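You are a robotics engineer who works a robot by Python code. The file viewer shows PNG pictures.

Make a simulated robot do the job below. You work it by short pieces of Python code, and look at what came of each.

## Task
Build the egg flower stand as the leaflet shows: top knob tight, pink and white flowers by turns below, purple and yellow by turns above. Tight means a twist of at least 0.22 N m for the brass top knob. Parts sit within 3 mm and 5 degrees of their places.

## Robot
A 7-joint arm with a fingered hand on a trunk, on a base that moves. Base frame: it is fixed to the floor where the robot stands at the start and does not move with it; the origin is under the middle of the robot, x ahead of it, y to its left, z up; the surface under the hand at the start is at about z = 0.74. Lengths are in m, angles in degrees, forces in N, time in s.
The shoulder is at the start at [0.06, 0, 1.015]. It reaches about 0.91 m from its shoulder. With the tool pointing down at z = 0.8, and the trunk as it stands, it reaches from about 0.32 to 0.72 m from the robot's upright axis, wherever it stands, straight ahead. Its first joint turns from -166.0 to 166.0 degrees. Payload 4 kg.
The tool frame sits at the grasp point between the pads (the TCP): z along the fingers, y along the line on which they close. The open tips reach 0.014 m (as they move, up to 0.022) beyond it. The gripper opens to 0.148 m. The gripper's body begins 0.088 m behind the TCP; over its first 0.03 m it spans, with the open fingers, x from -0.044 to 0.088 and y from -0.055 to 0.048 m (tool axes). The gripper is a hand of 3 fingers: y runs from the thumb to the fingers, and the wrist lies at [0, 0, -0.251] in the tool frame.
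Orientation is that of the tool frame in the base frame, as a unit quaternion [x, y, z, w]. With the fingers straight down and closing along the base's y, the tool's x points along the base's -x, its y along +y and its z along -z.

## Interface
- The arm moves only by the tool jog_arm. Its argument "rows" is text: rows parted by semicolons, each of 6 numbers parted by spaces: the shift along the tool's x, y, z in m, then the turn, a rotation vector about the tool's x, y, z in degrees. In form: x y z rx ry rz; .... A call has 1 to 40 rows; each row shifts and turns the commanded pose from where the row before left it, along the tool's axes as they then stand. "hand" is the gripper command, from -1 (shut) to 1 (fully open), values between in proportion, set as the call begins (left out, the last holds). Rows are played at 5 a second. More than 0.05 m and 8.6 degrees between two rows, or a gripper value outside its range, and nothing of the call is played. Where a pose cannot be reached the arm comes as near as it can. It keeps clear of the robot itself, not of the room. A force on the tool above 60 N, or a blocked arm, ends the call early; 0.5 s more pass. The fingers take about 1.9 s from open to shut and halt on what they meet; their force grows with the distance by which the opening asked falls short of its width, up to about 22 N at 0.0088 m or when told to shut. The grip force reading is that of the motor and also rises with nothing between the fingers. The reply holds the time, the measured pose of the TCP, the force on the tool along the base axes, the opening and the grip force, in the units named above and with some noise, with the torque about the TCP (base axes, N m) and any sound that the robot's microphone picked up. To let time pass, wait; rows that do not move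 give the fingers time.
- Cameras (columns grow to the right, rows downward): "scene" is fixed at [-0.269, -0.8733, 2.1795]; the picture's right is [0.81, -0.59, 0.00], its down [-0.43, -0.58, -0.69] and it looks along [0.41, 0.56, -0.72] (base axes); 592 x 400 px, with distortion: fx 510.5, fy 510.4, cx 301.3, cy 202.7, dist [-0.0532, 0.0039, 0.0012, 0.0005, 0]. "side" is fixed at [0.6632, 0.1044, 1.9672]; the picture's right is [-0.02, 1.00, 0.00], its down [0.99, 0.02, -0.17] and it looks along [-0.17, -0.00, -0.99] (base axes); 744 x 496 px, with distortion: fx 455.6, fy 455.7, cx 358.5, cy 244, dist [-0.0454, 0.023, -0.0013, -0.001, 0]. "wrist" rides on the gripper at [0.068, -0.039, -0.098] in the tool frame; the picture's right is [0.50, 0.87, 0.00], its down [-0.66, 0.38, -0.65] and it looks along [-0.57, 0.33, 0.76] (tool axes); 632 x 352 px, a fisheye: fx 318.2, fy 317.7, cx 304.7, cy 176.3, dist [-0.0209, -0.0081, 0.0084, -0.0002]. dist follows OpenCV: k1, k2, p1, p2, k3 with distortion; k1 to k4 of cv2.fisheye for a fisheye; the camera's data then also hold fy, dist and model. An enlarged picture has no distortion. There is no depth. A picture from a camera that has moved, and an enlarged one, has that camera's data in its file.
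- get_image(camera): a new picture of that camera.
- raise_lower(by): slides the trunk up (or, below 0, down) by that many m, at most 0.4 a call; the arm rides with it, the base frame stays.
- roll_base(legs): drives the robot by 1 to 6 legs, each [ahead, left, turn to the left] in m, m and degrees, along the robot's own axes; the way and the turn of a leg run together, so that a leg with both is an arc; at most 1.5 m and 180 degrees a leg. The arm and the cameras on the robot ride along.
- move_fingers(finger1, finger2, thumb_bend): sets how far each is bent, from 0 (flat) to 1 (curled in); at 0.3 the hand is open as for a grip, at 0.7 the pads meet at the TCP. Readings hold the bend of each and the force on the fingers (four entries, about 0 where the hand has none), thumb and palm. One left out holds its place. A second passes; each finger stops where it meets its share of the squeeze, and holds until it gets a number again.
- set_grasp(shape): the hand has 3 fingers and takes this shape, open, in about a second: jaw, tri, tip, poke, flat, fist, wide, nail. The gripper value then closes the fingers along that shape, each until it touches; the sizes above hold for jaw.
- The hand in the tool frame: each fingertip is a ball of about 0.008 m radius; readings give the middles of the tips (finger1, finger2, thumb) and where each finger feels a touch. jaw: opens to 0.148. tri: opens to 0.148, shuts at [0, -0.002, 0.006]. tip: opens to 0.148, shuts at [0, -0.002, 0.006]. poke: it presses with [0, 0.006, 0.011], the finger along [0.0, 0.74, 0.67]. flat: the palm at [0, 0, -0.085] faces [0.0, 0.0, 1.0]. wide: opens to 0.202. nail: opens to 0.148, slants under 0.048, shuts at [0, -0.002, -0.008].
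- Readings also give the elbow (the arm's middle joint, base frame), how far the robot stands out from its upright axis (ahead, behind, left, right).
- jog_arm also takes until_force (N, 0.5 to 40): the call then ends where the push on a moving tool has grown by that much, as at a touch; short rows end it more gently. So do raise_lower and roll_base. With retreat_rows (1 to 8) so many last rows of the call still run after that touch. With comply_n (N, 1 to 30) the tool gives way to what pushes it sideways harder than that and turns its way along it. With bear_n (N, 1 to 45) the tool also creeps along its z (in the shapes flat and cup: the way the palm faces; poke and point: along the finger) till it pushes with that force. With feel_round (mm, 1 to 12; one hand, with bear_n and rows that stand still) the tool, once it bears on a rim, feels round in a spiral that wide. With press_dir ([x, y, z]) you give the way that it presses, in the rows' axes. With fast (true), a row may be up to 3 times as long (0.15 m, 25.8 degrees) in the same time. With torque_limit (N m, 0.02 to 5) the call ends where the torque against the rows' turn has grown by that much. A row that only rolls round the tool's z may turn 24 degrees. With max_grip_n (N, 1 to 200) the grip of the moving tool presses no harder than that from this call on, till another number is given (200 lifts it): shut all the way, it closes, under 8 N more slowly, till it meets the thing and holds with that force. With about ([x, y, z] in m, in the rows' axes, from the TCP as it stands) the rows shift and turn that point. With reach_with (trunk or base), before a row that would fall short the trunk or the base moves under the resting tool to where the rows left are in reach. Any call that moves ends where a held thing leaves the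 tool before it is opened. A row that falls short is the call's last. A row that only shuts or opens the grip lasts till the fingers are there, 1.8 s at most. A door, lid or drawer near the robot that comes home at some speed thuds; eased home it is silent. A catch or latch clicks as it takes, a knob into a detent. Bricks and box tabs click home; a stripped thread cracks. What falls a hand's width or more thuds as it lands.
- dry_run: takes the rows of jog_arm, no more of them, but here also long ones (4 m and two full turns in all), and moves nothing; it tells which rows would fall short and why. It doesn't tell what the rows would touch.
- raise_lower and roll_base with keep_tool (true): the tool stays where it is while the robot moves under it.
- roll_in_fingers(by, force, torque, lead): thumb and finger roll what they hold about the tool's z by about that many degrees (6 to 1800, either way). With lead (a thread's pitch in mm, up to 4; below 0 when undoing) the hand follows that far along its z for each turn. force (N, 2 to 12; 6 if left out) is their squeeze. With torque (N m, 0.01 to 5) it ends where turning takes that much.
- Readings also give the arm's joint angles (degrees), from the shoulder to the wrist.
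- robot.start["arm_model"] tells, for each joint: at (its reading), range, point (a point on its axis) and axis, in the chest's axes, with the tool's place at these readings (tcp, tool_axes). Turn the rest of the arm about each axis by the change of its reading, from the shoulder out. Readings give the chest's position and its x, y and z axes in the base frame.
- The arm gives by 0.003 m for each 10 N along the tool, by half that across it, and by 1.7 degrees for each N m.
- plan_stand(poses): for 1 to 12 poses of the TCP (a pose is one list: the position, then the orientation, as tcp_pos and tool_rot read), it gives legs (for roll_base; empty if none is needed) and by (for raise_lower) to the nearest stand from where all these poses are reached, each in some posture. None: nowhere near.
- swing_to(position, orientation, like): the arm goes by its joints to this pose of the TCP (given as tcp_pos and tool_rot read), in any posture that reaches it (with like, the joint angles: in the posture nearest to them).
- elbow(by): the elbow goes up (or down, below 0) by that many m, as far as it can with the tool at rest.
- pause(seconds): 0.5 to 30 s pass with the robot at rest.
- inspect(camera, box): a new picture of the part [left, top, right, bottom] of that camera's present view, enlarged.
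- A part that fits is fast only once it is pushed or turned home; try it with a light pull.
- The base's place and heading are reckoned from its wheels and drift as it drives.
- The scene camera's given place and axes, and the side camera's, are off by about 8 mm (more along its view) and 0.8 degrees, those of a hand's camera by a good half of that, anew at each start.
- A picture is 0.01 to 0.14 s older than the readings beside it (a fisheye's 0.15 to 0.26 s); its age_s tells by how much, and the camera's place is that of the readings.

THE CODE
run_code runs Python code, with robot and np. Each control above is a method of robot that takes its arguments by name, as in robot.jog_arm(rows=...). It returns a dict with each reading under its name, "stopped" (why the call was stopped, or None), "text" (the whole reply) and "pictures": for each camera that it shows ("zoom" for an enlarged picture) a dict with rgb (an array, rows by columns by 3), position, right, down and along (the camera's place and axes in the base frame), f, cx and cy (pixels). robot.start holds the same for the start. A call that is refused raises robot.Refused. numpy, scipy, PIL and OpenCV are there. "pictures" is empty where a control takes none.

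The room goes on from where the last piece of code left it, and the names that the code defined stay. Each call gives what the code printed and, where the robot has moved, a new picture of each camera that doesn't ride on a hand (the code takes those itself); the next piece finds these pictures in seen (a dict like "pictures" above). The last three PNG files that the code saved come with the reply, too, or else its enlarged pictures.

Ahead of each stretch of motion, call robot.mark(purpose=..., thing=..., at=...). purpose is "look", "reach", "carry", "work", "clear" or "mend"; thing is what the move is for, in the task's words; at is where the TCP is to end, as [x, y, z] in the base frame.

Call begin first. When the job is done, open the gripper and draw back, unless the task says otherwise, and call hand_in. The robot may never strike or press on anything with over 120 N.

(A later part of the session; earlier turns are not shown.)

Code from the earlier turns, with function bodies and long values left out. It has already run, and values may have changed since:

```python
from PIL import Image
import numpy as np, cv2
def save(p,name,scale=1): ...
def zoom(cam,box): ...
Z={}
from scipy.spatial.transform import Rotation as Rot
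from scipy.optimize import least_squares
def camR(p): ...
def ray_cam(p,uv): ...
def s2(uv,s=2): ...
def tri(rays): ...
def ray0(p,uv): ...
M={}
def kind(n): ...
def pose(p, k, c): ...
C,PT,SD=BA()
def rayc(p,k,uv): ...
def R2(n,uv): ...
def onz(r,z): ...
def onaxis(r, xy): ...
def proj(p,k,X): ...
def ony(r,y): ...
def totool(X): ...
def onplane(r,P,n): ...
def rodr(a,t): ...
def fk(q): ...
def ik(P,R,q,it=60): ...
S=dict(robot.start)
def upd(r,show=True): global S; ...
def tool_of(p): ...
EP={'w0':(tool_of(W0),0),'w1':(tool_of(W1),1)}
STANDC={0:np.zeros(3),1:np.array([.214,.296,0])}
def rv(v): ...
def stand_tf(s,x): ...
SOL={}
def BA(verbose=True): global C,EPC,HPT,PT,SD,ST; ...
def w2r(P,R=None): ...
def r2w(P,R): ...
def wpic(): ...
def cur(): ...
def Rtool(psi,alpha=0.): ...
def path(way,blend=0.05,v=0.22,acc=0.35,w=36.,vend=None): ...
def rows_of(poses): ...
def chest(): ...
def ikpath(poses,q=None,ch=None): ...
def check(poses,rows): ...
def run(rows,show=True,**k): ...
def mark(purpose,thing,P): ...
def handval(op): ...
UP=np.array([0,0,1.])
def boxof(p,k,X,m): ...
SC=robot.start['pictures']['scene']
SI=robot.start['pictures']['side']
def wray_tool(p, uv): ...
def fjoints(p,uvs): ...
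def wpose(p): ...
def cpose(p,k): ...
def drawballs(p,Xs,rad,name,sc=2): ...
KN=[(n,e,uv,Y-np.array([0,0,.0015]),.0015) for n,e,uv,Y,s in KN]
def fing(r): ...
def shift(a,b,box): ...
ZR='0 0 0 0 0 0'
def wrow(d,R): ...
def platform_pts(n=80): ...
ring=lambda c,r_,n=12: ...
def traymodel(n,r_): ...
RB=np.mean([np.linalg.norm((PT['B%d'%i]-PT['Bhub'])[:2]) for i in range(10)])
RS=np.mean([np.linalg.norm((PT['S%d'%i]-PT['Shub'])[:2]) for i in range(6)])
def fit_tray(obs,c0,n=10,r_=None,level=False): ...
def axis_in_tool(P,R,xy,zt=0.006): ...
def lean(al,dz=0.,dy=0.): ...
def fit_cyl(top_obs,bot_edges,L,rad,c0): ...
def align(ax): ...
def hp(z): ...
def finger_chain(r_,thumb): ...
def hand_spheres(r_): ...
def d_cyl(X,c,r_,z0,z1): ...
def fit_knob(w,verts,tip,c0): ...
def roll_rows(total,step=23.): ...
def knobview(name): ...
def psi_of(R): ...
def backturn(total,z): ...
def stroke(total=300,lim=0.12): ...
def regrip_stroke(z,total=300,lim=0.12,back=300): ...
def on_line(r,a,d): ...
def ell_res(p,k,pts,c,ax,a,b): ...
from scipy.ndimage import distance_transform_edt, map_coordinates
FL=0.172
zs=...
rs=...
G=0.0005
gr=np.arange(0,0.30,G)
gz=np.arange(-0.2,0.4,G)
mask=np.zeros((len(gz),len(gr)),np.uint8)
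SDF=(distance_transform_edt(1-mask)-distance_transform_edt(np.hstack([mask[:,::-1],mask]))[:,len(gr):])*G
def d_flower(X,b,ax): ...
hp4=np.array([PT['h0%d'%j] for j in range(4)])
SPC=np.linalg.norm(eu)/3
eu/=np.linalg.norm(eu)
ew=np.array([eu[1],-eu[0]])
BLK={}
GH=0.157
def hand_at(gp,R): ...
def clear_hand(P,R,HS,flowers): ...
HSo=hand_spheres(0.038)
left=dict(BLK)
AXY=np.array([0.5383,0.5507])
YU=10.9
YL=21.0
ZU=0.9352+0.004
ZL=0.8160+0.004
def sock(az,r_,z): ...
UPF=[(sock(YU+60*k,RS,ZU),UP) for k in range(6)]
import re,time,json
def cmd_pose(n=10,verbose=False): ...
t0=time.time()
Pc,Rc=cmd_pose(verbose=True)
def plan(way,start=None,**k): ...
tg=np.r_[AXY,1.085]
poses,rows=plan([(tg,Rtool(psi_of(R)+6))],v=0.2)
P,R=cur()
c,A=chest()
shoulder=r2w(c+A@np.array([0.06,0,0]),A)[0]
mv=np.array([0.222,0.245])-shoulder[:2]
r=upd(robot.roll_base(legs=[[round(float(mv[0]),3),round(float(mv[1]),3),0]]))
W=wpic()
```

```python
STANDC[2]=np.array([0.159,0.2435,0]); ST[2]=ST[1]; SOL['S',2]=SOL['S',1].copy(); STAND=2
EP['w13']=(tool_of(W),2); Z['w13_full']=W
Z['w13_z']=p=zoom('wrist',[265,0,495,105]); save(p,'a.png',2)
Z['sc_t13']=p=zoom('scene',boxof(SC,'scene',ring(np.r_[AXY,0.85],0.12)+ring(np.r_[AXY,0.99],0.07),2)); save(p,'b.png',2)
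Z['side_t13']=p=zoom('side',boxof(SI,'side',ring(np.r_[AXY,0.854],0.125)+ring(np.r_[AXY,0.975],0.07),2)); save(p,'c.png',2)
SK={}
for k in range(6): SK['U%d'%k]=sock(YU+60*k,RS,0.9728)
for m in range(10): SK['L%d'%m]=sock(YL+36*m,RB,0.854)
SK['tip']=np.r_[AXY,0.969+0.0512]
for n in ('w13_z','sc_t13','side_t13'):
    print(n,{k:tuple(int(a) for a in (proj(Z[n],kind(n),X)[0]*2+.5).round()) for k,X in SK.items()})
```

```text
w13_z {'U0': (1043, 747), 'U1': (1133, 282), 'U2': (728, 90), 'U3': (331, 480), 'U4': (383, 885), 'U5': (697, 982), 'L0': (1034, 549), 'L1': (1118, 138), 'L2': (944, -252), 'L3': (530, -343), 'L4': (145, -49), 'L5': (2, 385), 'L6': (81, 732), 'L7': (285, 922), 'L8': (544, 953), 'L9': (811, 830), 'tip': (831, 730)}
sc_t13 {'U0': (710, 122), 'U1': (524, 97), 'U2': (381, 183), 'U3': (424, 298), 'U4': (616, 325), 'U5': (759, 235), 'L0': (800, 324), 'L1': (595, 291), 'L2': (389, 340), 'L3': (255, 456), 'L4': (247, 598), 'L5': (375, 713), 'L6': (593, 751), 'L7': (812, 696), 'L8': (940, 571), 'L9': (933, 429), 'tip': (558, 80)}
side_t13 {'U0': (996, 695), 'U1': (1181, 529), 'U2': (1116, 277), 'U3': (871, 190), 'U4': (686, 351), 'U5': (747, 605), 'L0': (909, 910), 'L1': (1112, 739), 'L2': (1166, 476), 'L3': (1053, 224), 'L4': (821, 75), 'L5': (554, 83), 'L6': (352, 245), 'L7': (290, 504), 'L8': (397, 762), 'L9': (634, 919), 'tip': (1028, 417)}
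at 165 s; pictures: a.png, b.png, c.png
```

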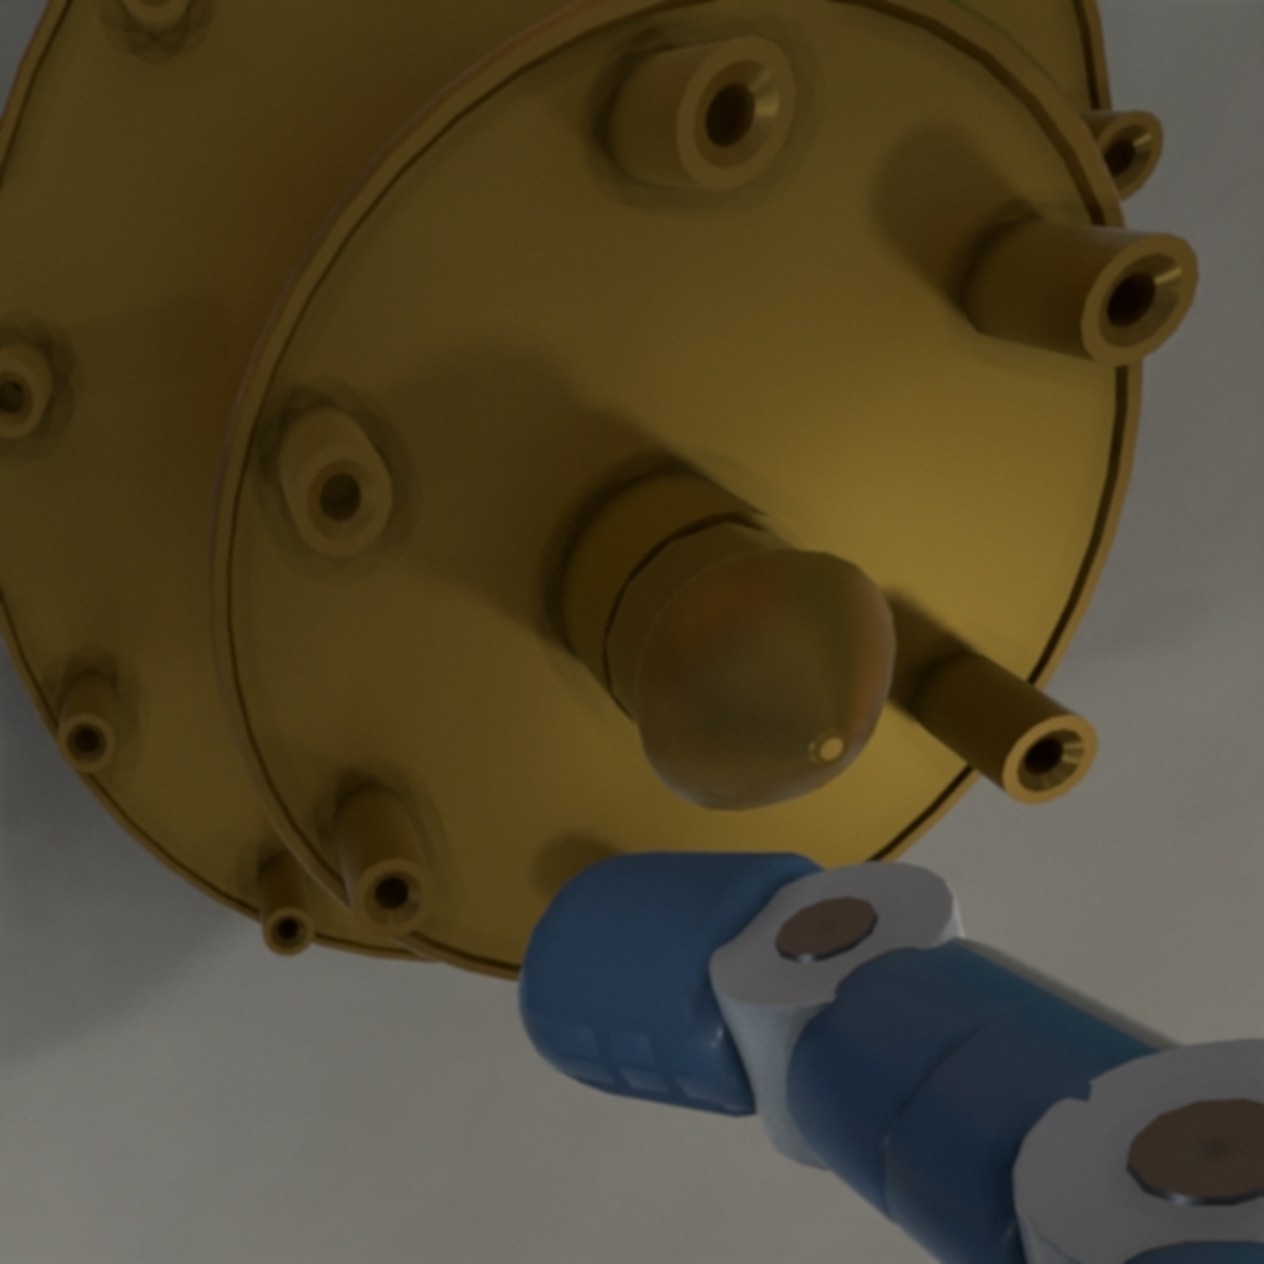

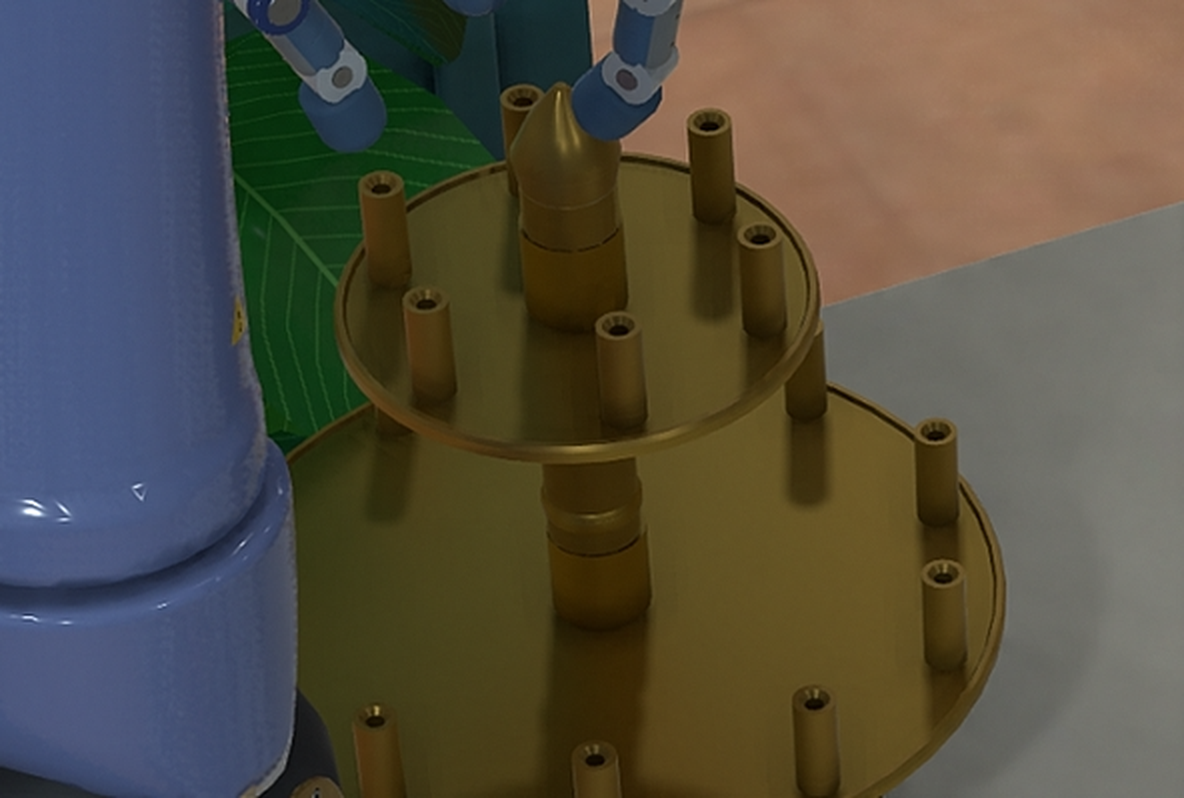

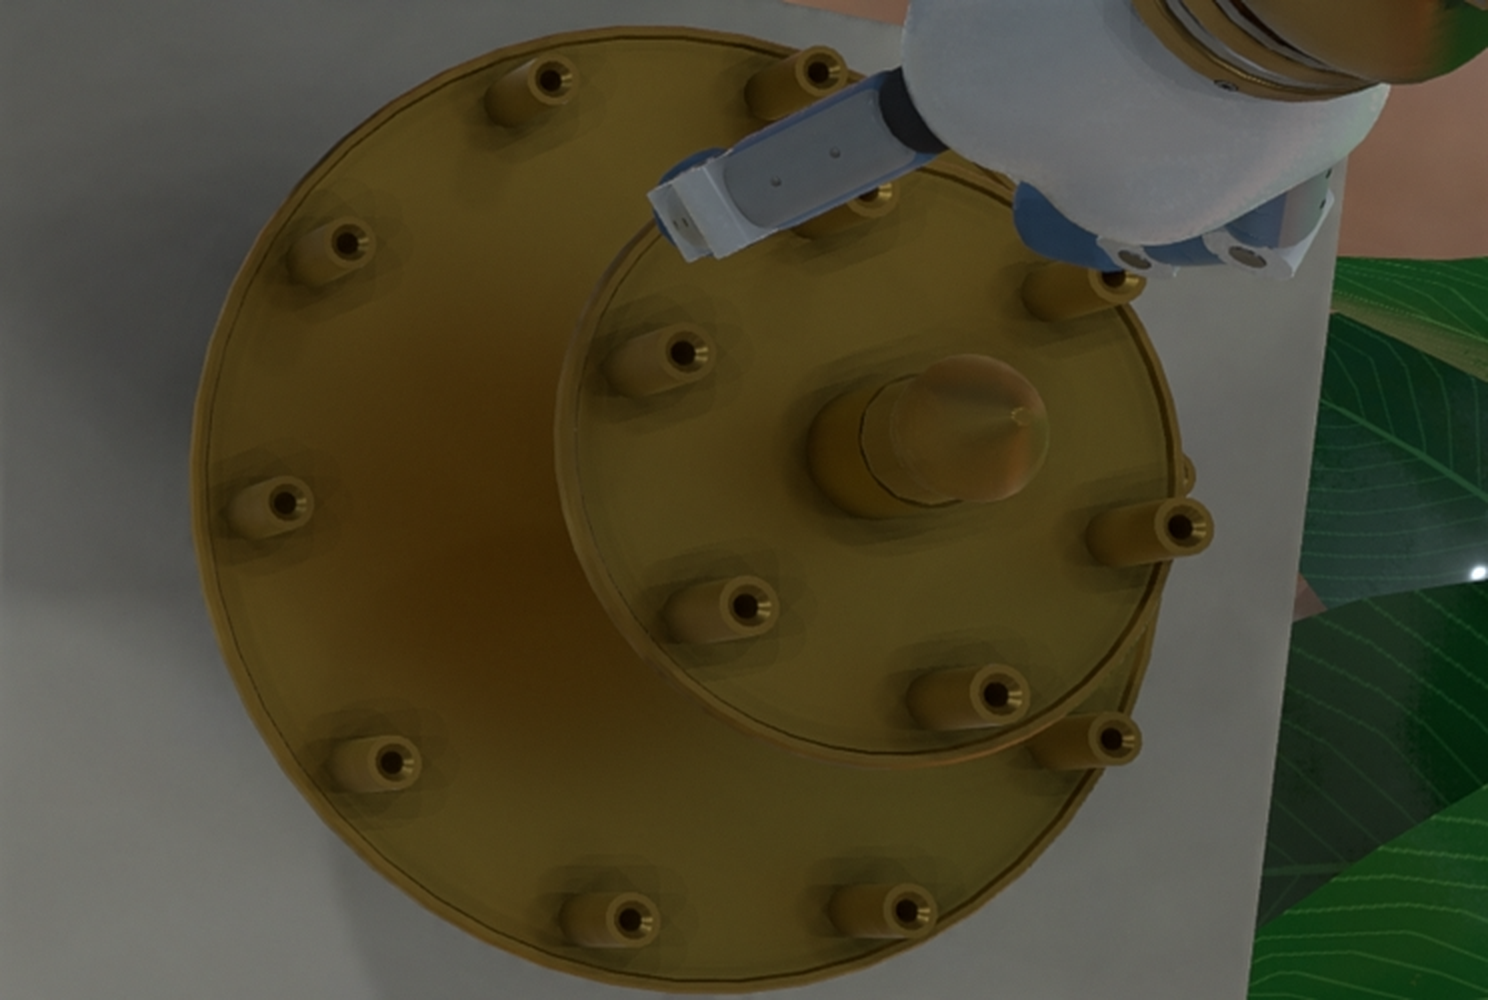

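```python
new={'w13_z':{'U2':(735,113),'U1':(1139,298),'U0':(1049,758),'U3':(341,498),'U4':(392,895),'L6':(88,742),'L7':(288,931),'tip':(829,749)},
'sc_t13':{'U0':(709,123),'U1':(521,98),'U2':(381,185),'U3':(426,301),'U4':(618,326),'U5':(760,236),'L9':(935,432),'L8':(943,573),'L7':(814,699),'L6':(595,754),'L5':(375,715),'tip':(560,85)},
'side_t13':{'U0':(999,693),'U1':(1184,526),'U4':(687,351),'U5':(749,604),'L5':(554,78),'L6':(351,243),'L7':(289,502),'L8':(396,762),'L9':(633,919),'tip':(1020,415)}}
for n,d in new.items():
    for k,uv in d.items(): M.setdefault(k,[]).append((n,uv)); PT.setdefault(k,SK[k])
for e in ('w7','w10','w11'): EP.pop(e,None)
# the picture w2 was taken while the arm still moved: drop it
for k in M: M[k]=[o for o in M[k] if not o[0].startswith('w2_')]
KN=[k for k in KN if k[1]!='w2']; EP.pop('w2',None)
BA(True)
for k in ['U%d'%i for i in range(6)]+['L%d'%i for i in range(5,10)]+['tip']: print(k,PT[k].round(4),((PT[k]-SK[k])*1000).round(1))
print(PT['F00'],PT['F33'])
```

```text
res B9 side_big [ 2.  -0.4]
  res Bhub sc_big [ 0.9 -2.7]
  res S0 w1_small [-0.1 -2.3]
  hand tm sc_hand [-1.  -2.1]
  hand tm sc_hand1 [0.7 2.2]
  tip sc_hand1 [1.7 0.3]
chi2 216.2 dof 232
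side [-5.1 -6.1 -1. ] [ 0.09  0.35 -0.39] sd [1.3 1.  1.4] [0.04 0.06 0.09]
scene [-7.5 -3.  -6.3] [-0.47 -0.62  0.17] sd [2.  1.2 1.7] [0.04 0.07 0.07]
wrist [-3.9  2.6  0.1] [0.24 0.63 0.12] sd [0.5 0.5 0.8] [0.05 0.06 0.07]
stand 1 [3.1 4.4] -0.14 sd [0.6  0.62 0.07]
stand 2 [1.  4.3] 0.05 sd [1.26 1.43 0.17]
w0 [ 0.  -0.  -0.2] [ 0.   -0.01  0.02]
w1 [0.3 0.6 0.1] [-0.05  0.08 -0.06]
w3 [ 0.2 -0.4 -0.4] [-0.03 -0.05 -0.01]
w6 [-0.3  0.2  0.3] [ 0.06 -0.01  0.03]
w8 [-0.1 -0.4  0.2] [ 0.01 -0.02  0.01]
w13 [ 0.  0. -0.] [ 0.02  0.01 -0.  ]
U0 [0.5965 0.563  0.972 ] [-0.7  0.9 -0.8]
U1 [0.5568 0.6081 0.9722] [-1.2  0.7 -0.6]
U2 [0.4981 0.5962 0.9719] [-0.9  0.1 -0.9]
U3 [0.4788 0.5391 0.9715] [-0.5 -0.2 -1.3]
U4 [0.5184 0.4943 0.9719] [-0.3  0.3 -0.9]
U5 [0.5773 0.5061 0.9718] [-0.3  0.8 -1. ]
L5 [0.43   0.5091 0.8536] [-1.2 -0.5 -0.4]
L6 [0.4754 0.4541 0.853 ] [-0.5 -0.4 -1. ]
L7 [0.5438 0.4357 0.853 ] [-0.5 -0.5 -1. ]
L8 [0.6104 0.4615 0.8528] [-0.1 -0.  -1.2]
L9 [0.6489 0.5212 0.8526] [-0.2  0.2 -1.4]
tip [0.5376 0.5501 1.0182] [-0.7 -0.6 -2. ]
[ 0.31597123 -0.11190004  0.91738365] [ 0.47835046 -0.3503298   0.91730019]
at 165 s; pictures: none, as the robot has not moved
```

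```python
def fit_ring(keys,step,r_,az0):
    X=np.array([PT[k] for k in keys]); idx=np.array([int(k[1:]) for k in keys])
    s=least_squares(lambda x:(x[:2]+r_*np.c_[np.cos(x[2]+np.radians(step*idx)),np.sin(x[2]+np.radians(step*idx))]-X[:,:2]).ravel(),[*AXY,np.radians(az0)],x_scale=1e-3)
    return s.x[:2],np.degrees(s.x[2]),X[:,2].mean()
cu,YU,zu=fit_ring(['U%d'%i for i in range(6)],60,RS,YU); cl,YL,zl=fit_ring(['L%d'%i for i in range(5,10)],36,RB,YL); print(cu,YU,zu,cl,YL,zl)
for k in range(6): SK['U%d'%k]=np.r_[cu+RS*np.array([np.cos(np.radians(YU+60*k)),np.sin(np.radians(YU+60*k))]),zu]
for m in range(10): SK['L%d'%m]=np.r_[cl+RB*np.array([np.cos(np.radians(YL+36*m)),np.sin(np.radians(YL+36*m))]),zl]
AXY=(cu+cl)/2
ZB=np.mean([PT['h0%d'%j][2] for j in range(4)])
for (i,j),(b,ax) in BLK.items(): BLK[i,j]=(PT['F%d%d'%(i,j)]-ax*FL,ax)
LEFT=dict(BLK); PLACED={}
LF=np.array([[0.633,0.086,0.741],[0.572,-0.328,0.741],[0.717,-0.349,1.003],[0.784,0.069,0.995]])
lfu=(LF[0]-LF[1])/np.linalg.norm(LF[0]-LF[1]); lfv=(LF[3]-LF[0]); lfv-=lfu*(lfv@lfu); lfh=np.linalg.norm(lfv); lfv/=lfh
def d_leaf(X):
    v=X-LF[1]; a=np.clip(v@lfu,0,0.425); b=np.clip(v@lfv,0,lfh+0.005); return np.linalg.norm(v-a[:,None]*lfu-b[:,None]*lfv,axis=1)
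def d_platform(X):
    c,A=chest(); c=r2w(c,A)[0]; q=(X[:,:2]-c[:2]-[-0.025,0.038]); e=np.linalg.norm(q/[0.268,0.18],axis=1); dr=np.linalg.norm(q,axis=1)*(1-1/e); dz=X[:,2]-(c[2]-0.158)
    d1=np.where((dr>0)&(dz>0),np.hypot(dr,dz),np.maximum(dr,dz)); return np.minimum(d1,d_cyl(X,c+[0.06,0,0],0.075,0.9,c[2]+0.08))
def d_stand(X,skip=None):
    d=np.minimum.reduce([d_cyl(X,AXY,0.129,zl-0.038,zl-0.030),d_cyl(X,AXY,0.075,zu-0.038,zu-0.030),d_cyl(X,AXY,0.017,0.8,1.02)])
    for k,s in SK.items():
        if k!=skip and k!='tip': d=np.minimum(d,d_cyl(X,s,0.007,s[2]-0.034,s[2]))
    return d
FS=np.array([[z,0.003] for z in np.arange(0.003,0.075,0.008)]+[[.095,.0195],[.104,.0215],[.113,.0195],[.135,.008]]); 
def flower_spheres(b,ax):
    e1=np.cross(ax,[1,0,0]);e1/=np.linalg.norm(e1);e2=np.cross(ax,e1)
    rg=[[*(b+ax*0.159+0.016*(np.cos(a)*e1+np.sin(a)*e2)),0.009] for a in np.arange(0,6.28,0.7)]
    return np.r_[np.c_[b+FS[:,:1]*ax,FS[:,1]],rg]
def clearances(poses,r_tip,held=None,skip=None,ignore=(),sub=3):
    """least clearance along a path, by obstacle; held=(stem end, axis) in the tool frame"""
    H=hand_spheres(r_tip); H[H[:,3]<0.0096,3]-=0.0005
    if held is not None: H=np.r_[H,flower_spheres(*held)]
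    nh=len(hand_spheres(r_tip)); out={}
    for n,((Pa,Ra),(Pb,Rb)) in enumerate(zip(poses[:-1],poses[1:])):
        for t in np.arange(1,sub+1)/sub:
            X=(Pa+H[:,:3]@Ra.T)*(1-t)+(Pb+H[:,:3]@Rb.T)*t
            D={'leaflet':d_leaf(X),'robot':d_platform(X),'stand':d_stand(X,skip)}
            for k,(b,a) in list(LEFT.items())+list(PLACED.items()):
                if k not in ignore and np.linalg.norm(b[:2]-Pa[:2])<0.3: D[k]=d_flower(X,b,a)
            for k,d in D.items():
                d=d-H[:,3]; i=d.argmin()
                if k not in out or d[i]<out[k][0]: out[k]=(d[i],n+1,'hand' if i<nh else 'held')
    return {k:(round(v[0]*1000,1),v[1],v[2]) for k,v in sorted(out.items(),key=lambda kv:kv[1][0]) if v[0]<0.03}
def report(poses,rows,**k):
    print({a:(float(b[0]),)+b[1:] for a,b in clearances(poses,**k).items()})
    t=robot.dry_run(rows=';'.join(rows[:40]))['text']; print(len(rows),'rows;',t.split('\n')[0][:300]); return 'every row is in reach' in t
k=(0,0); b,ax=LEFT[k]; Rg=Rtool(3); Pg=hand_at(b+ax*GH,Rg)
P,R=cur()
poses,rows=plan([(np.array([0.52,0.2,1.07]),Rtool(0)),(Pg+[0.01,0.02,0.12],Rg),(Pg+UP*0.032,Rg)],blend=[0.15,0.06],v=0.23)
report(poses,rows,r_tip=0.040)
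```

```text
[0.53765181 0.55113072] 11.388129944931588 0.9718751284308774 [0.53760023 0.55045196] 21.15961166849393 0.8530204584459782
{(0, 0): (22.3, 20, 'hand'), (0, 1): (28.0, 20, 'hand'), (1, 0): (29.3, 20, 'hand')}
20 rows; every row is in reach
at 165 s; pictures: scene, side
```

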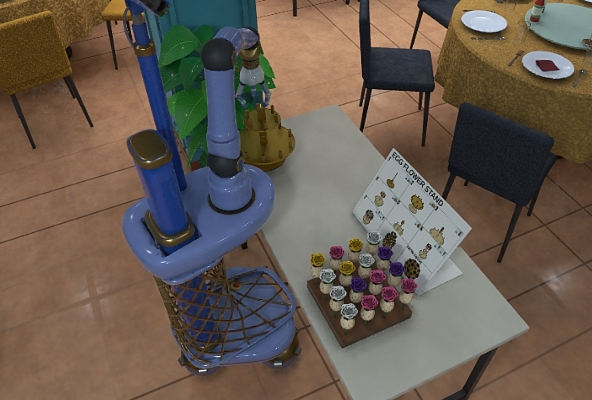

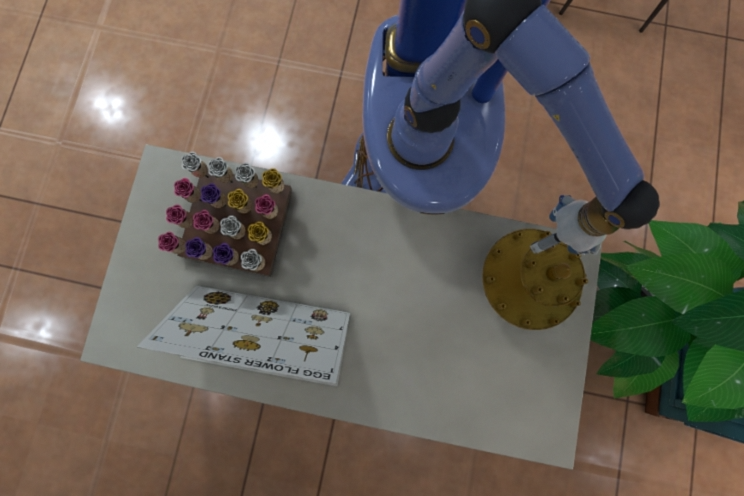

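```python
import inspect as _i
print(M['F00']); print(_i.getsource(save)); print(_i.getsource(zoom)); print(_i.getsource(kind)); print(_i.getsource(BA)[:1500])
print({k_:np.round(v[0],4).tolist()+np.round(v[1],3).tolist() for k_,v in BLK.items()})
SC=robot.get_image(camera='scene')['pictures']['scene']; SI=robot.get_image(camera='side')['pictures']['side']
pts=np.array([b+a*0.172 for b,a in BLK.values()]+[b for b,a in BLK.values()])
a=zoom('scene',boxof(SC,'scene',pts,12)); save(a,'a.png',2)
b=zoom('side',boxof(SI,'side',pts,14)); save(b,'b.png',1)
save(SC,'c.png',2)
```

```text
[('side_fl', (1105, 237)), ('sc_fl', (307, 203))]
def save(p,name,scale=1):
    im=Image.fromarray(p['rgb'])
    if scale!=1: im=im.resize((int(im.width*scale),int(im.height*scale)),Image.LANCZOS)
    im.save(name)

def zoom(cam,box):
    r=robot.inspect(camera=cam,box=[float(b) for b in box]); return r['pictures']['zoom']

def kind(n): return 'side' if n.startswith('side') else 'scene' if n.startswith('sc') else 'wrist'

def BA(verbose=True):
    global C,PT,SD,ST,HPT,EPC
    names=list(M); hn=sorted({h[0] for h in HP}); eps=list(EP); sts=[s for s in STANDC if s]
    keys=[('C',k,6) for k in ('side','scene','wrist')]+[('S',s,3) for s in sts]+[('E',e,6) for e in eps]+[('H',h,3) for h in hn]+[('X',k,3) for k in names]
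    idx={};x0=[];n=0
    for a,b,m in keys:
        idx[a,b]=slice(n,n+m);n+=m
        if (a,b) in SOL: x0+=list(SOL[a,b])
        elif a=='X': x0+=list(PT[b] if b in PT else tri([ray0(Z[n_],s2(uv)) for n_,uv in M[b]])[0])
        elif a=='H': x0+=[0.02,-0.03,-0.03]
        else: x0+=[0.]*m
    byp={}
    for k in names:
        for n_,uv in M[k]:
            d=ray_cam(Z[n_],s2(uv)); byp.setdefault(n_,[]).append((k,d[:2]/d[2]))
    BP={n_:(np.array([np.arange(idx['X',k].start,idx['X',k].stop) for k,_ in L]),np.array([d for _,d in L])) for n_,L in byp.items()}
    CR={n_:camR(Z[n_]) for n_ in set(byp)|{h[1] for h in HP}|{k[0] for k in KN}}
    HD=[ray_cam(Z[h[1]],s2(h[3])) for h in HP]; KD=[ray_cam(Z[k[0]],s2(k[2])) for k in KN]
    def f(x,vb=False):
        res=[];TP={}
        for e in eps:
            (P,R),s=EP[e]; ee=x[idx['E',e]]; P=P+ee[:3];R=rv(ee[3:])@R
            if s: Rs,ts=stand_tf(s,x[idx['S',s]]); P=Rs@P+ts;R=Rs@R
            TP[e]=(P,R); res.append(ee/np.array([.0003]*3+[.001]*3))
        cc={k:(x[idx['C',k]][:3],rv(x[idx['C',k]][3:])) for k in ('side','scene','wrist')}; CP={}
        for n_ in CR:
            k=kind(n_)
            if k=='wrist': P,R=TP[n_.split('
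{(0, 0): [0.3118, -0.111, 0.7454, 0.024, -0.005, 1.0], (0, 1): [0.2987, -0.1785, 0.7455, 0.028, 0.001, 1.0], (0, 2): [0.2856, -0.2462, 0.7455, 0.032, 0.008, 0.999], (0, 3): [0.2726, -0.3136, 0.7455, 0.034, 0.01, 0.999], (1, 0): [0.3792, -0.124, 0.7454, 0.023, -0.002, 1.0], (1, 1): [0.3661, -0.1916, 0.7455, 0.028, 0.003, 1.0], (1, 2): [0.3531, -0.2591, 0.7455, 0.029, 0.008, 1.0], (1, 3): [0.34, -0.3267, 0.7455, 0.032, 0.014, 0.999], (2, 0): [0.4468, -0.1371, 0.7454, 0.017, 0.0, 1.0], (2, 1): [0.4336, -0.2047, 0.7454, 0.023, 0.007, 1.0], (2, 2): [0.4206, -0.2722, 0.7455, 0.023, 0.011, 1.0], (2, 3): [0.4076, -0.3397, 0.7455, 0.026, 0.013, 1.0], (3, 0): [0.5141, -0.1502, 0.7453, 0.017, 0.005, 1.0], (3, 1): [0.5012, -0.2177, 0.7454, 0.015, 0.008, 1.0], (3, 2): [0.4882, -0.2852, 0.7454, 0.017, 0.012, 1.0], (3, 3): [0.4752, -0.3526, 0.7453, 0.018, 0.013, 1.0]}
at 165 s; pictures: a.png, b.png, c.png
```

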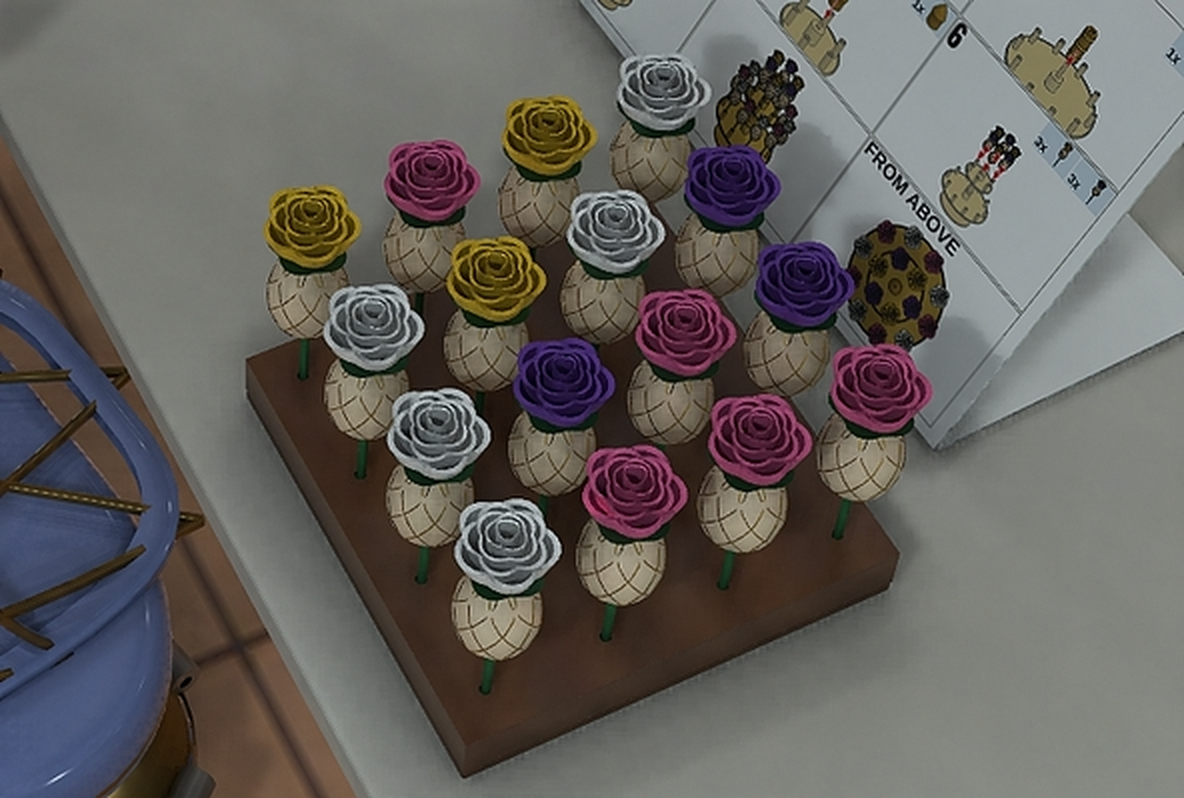

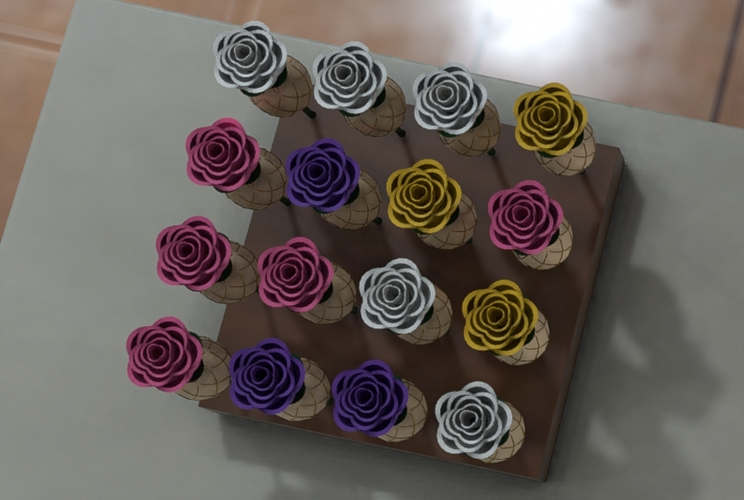

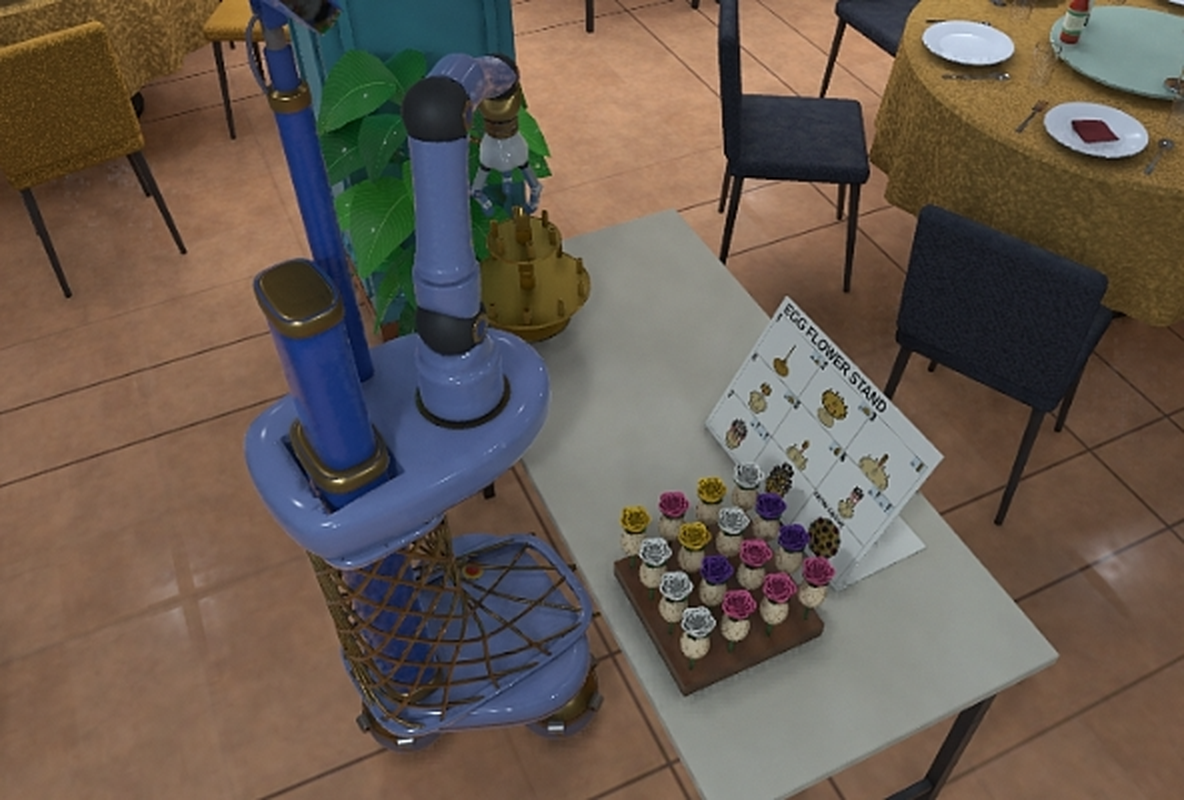

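```python
ok=report(poses,rows,r_tip=0.04)
print(np.round([p[0] for p in poses][::3],3), poses[-1][0])
if ok:
    mark('reach','yellow flower',Pg)
    r=run(rows+[ZR]*2,hand=handval(0.064)); fing(r)
    W=wpic(); save(W,'w.png',2)
    print(cur())
```

```text
{(0, 0): (22.3, 20, 'hand'), (0, 1): (28.0, 20, 'hand'), (1, 0): (29.3, 20, 'hand')}
20 rows; every row is in reach
[[ 0.479  0.497  1.086]
 [ 0.488  0.432  1.082]
 [ 0.504  0.3    1.075]
 [ 0.484  0.169  1.064]
 [ 0.421  0.052  1.049]
 [ 0.348 -0.059  1.031]
 [ 0.318 -0.107  0.96 ]] [ 0.31560738 -0.11181965  0.94038828]
t 169.8 stop None tcp [0.3133, -0.1164, 0.9409] [0.69, 0.724, 0.0, 0.001] F [-0.1, -0.2, -0.2] T [0.0, 0.01, 0.04] open 0.065 grip 0.1 q [34.3, 25.2, -47.6, 123.2, 27.7, 42.6, -103.1]
bend [0.53, 0.53, 0.52] forces [0.0, 0.1, 0.0, 0.1, 0.0, 0.0] tips [[0.0342, 0.0189, 0.0064], [-0.0354, 0.0204, 0.0065], [-0.0001, -0.0397, 0.0051]] {}
(array([ 0.31384643, -0.11145346,  0.94264905]), array([[-4.89387330e-02,  9.98801746e-01, -2.57713864e-04],
       [ 9.98801588e-01,  4.89388817e-02,  6.06369620e-04],
       [ 6.18255264e-04, -2.27730056e-04, -9.99999783e-01]]))
at 170 s; pictures: scene, side, w.png
```

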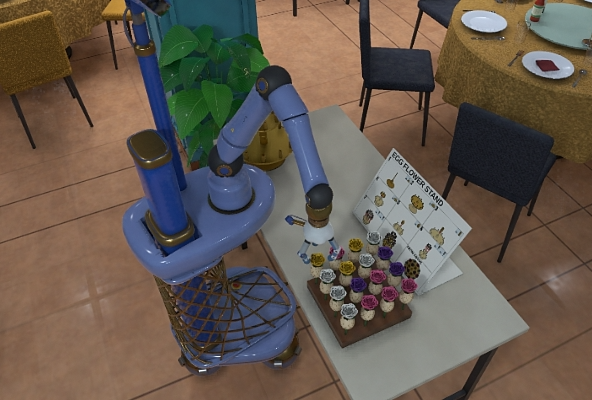

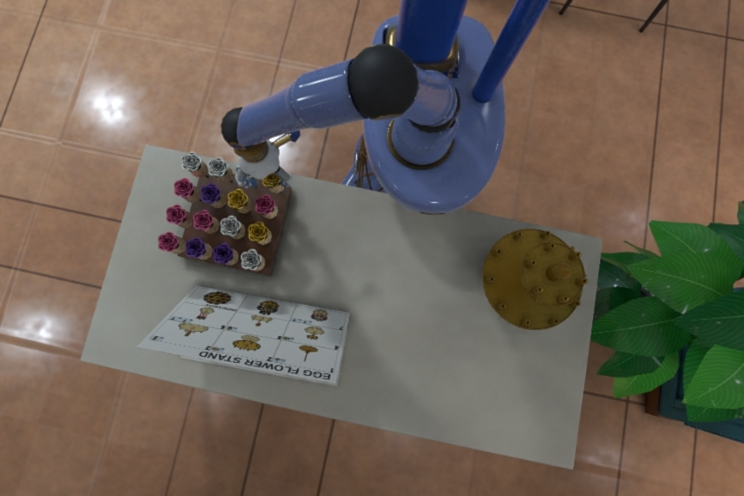

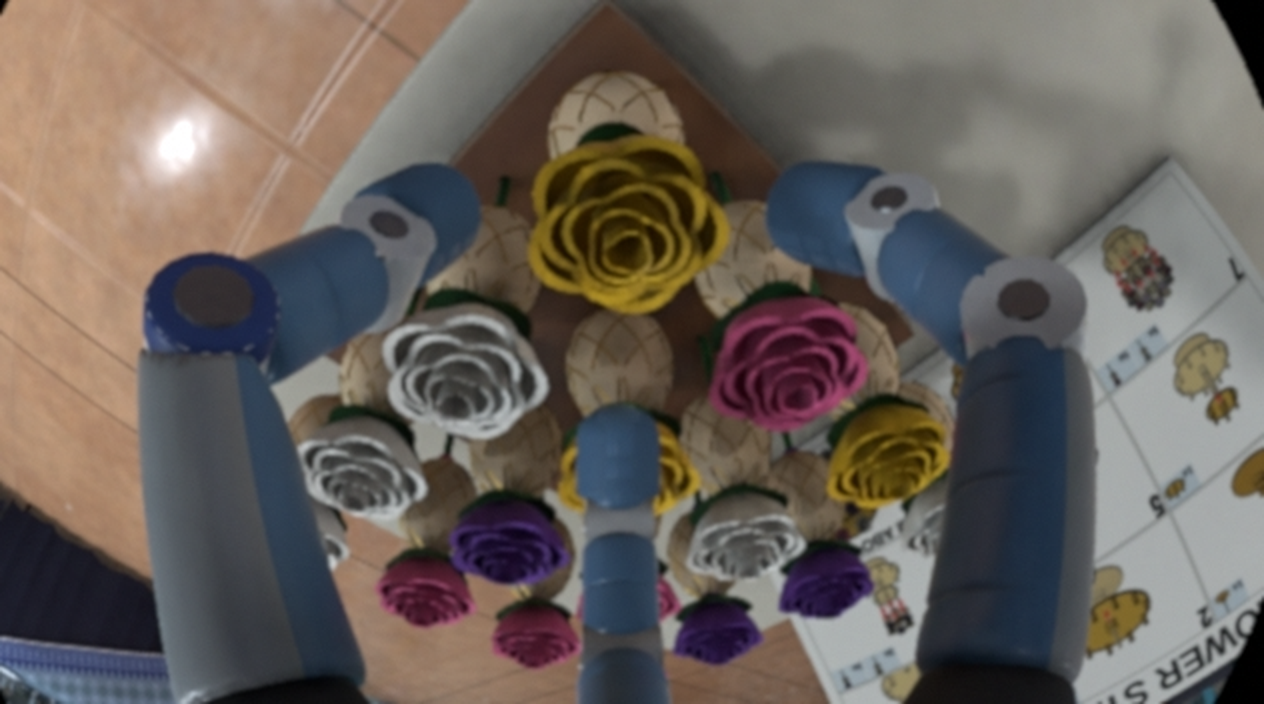

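```python
Z['w14_full']=W
z1=zoom('wrist',[180,30,445,230]); Z['w14_z']=z1
print(z1['rgb'].shape,z1['f'])
def overlay(p,k,X,name,sc=2,lines=()):
    im=np.array(Image.fromarray(p['rgb']).resize((p['rgb'].shape[1]*sc,p['rgb'].shape[0]*sc),Image.LANCZOS))
    uv=(proj(p,k,np.array(X))+.5)*sc-.5 if len(X) else []
    for u in uv: cv2.circle(im,(int(u[0]*16),int(u[1]*16)),3*16,(0,255,255),1,cv2.LINE_AA,4)
    for L in lines:
        u=(proj(p,k,np.array(L))+.5)*sc-.5; cv2.polylines(im,[np.int32(u*16)],False,(255,0,0),1,cv2.LINE_AA,4)
    Image.fromarray(im).save(name); return uv
names=['F00','F01','F10','F02','F20','F12','F21']
uv=overlay(z1,'wrist',[PT[n] for n in names],'a.png'); print(dict(zip(names,uv.round(0).tolist())))
save(z1,'b.png',2)
```

```text
(632, 632, 3) 650.7
{'F00': [623.0, 669.0], 'F01': [272.0, 979.0], 'F10': [982.0, 965.0], 'F02': [29.0, 1196.0], 'F20': [1229.0, 1172.0], 'F12': [368.0, 1347.0], 'F21': [892.0, 1336.0]}
at 170 s; pictures: a.png, b.png
```

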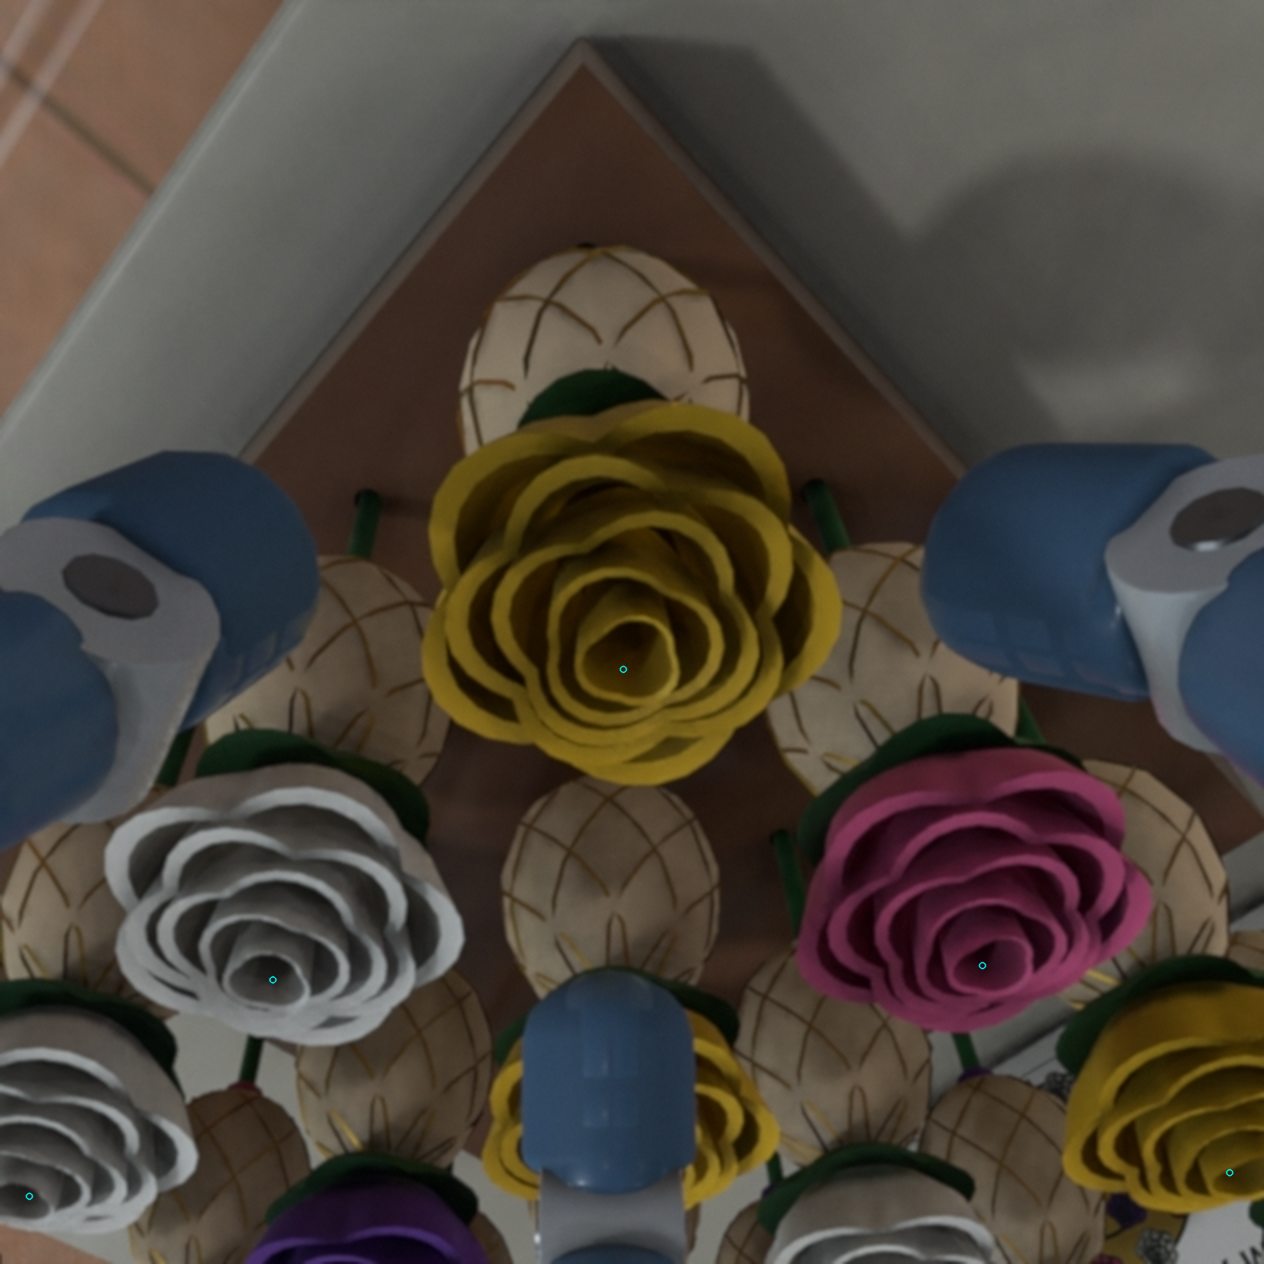

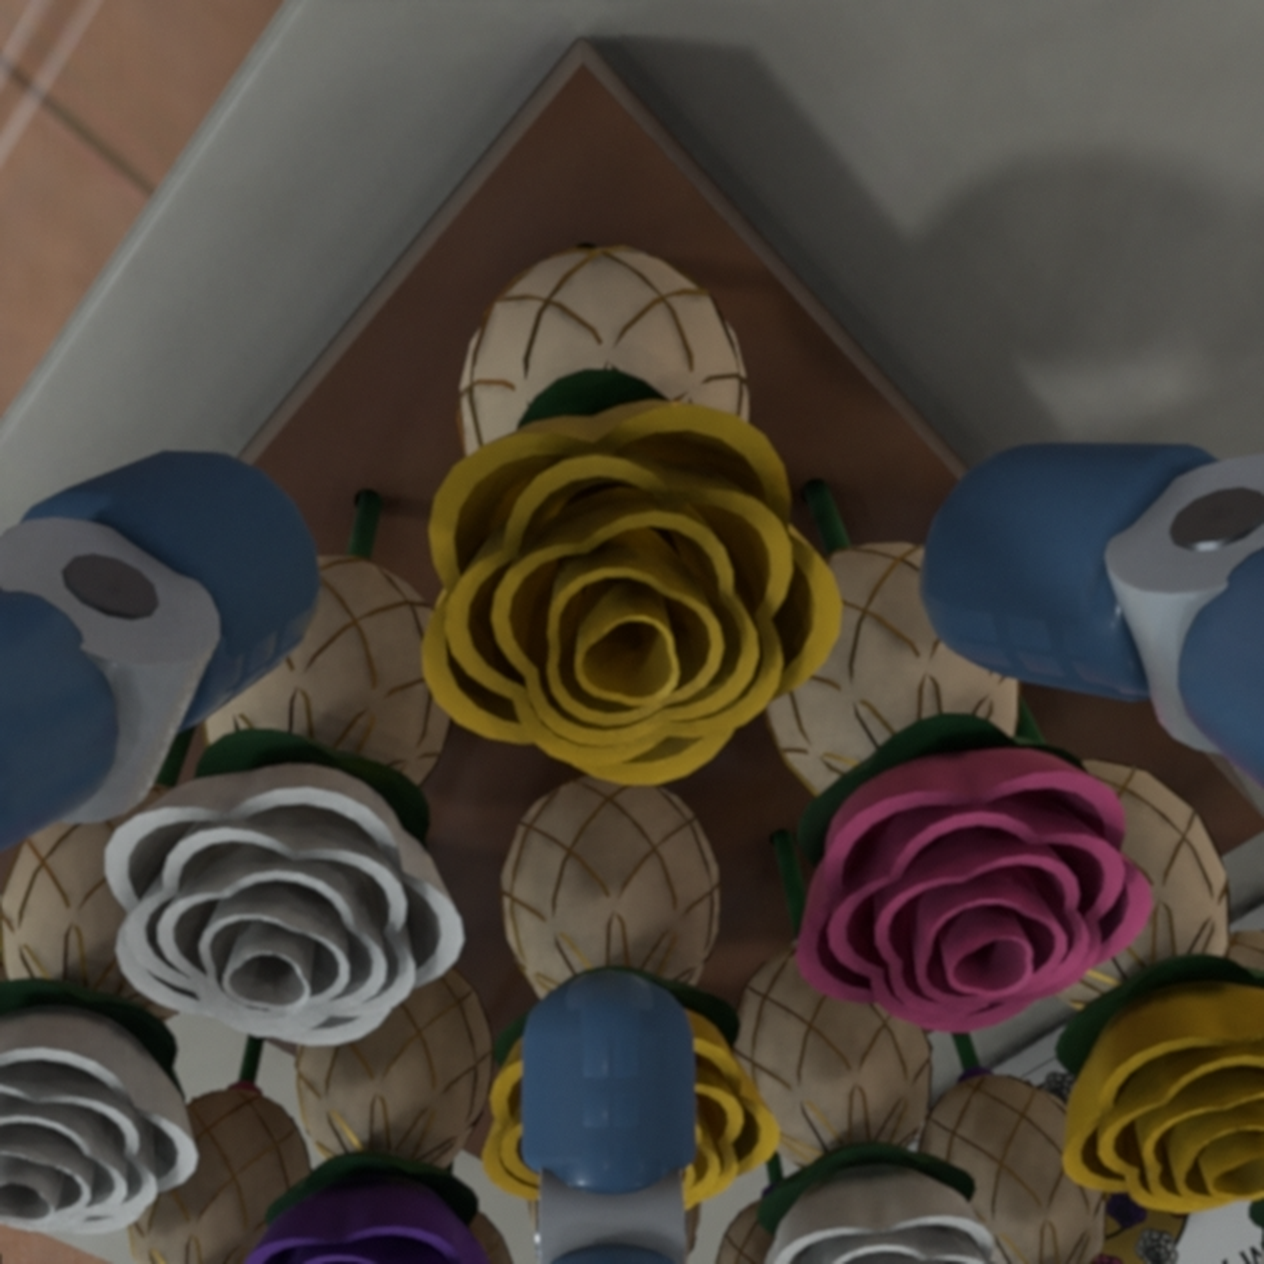

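```python
EP['w14']=(tool_of(W),2)
M['F00'].append(('w14_z',(626,662))); M['F01'].append(('w14_z',(267,980))); M['F10'].append(('w14_z',(991,964)))
oldST=ST[2]; oldPT=dict(PT)
BA(False)
for n in ['F00','F01','F10','F33']: print(n,PT[n].round(4),((PT[n]-oldPT[n])*1000).round(1))
print('shift of stand axis in robot frame', (w2r(SK['U1'])-oldST[0].T@(SK['U1']-oldST[1]))*1000)
for kk,uv in {(0,1):(367,495),(1,0):(815,486),(2,1):(781,836)}.items():
    b,a=BLK[kk]; print(kk,onz(rayc(z1,'wrist',s2(uv)),0.775).round(4),(b+a*0.03).round(4))
print(cur()[0], cmd_pose()[0])
```

```text
chi2 226.0 dof 238
side [-4.5 -6.4  0. ] [ 0.08  0.32 -0.4 ] sd [1.3 0.9 1.1] [0.04 0.06 0.08]
scene [-7.7 -3.9 -4.9] [-0.5  -0.62  0.15] sd [1.9 1.1 1.5] [0.03 0.06 0.07]
wrist [-3.7  2.4  0.5] [0.26 0.63 0.1 ] sd [0.4 0.5 0.8] [0.04 0.05 0.06]
stand 1 [2.7 4.1] -0.13 sd [0.55 0.59 0.07]
stand 2 [0.9 3.4] 0.12 sd [0.75 0.83 0.09]
F00 [ 0.316  -0.1114  0.9174] [0.  0.5 0. ]
F01 [ 0.3033 -0.1785  0.9177] [-0.2 -0.1  0.3]
F10 [ 0.3836 -0.1237  0.9176] [0.4 0.6 0.2]
F33 [ 0.4783 -0.3498  0.9174] [-0.   0.5  0.1]
shift of stand axis in robot frame [0.60409284 0.41864716 0.        ]
(0, 1) [ 0.2986 -0.1774  0.775 ] [ 0.2996 -0.1785  0.7755]
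(1, 0) [ 0.3788 -0.1229  0.775 ] [ 0.3799 -0.1241  0.7754]
(2, 1) [ 0.434  -0.2036  0.775 ] [ 0.4343 -0.2044  0.7753]
[ 0.31411713 -0.11216787  0.94264905] [ 0.31587159 -0.11240687  0.94151632]
at 170 s; pictures: scene, side
```

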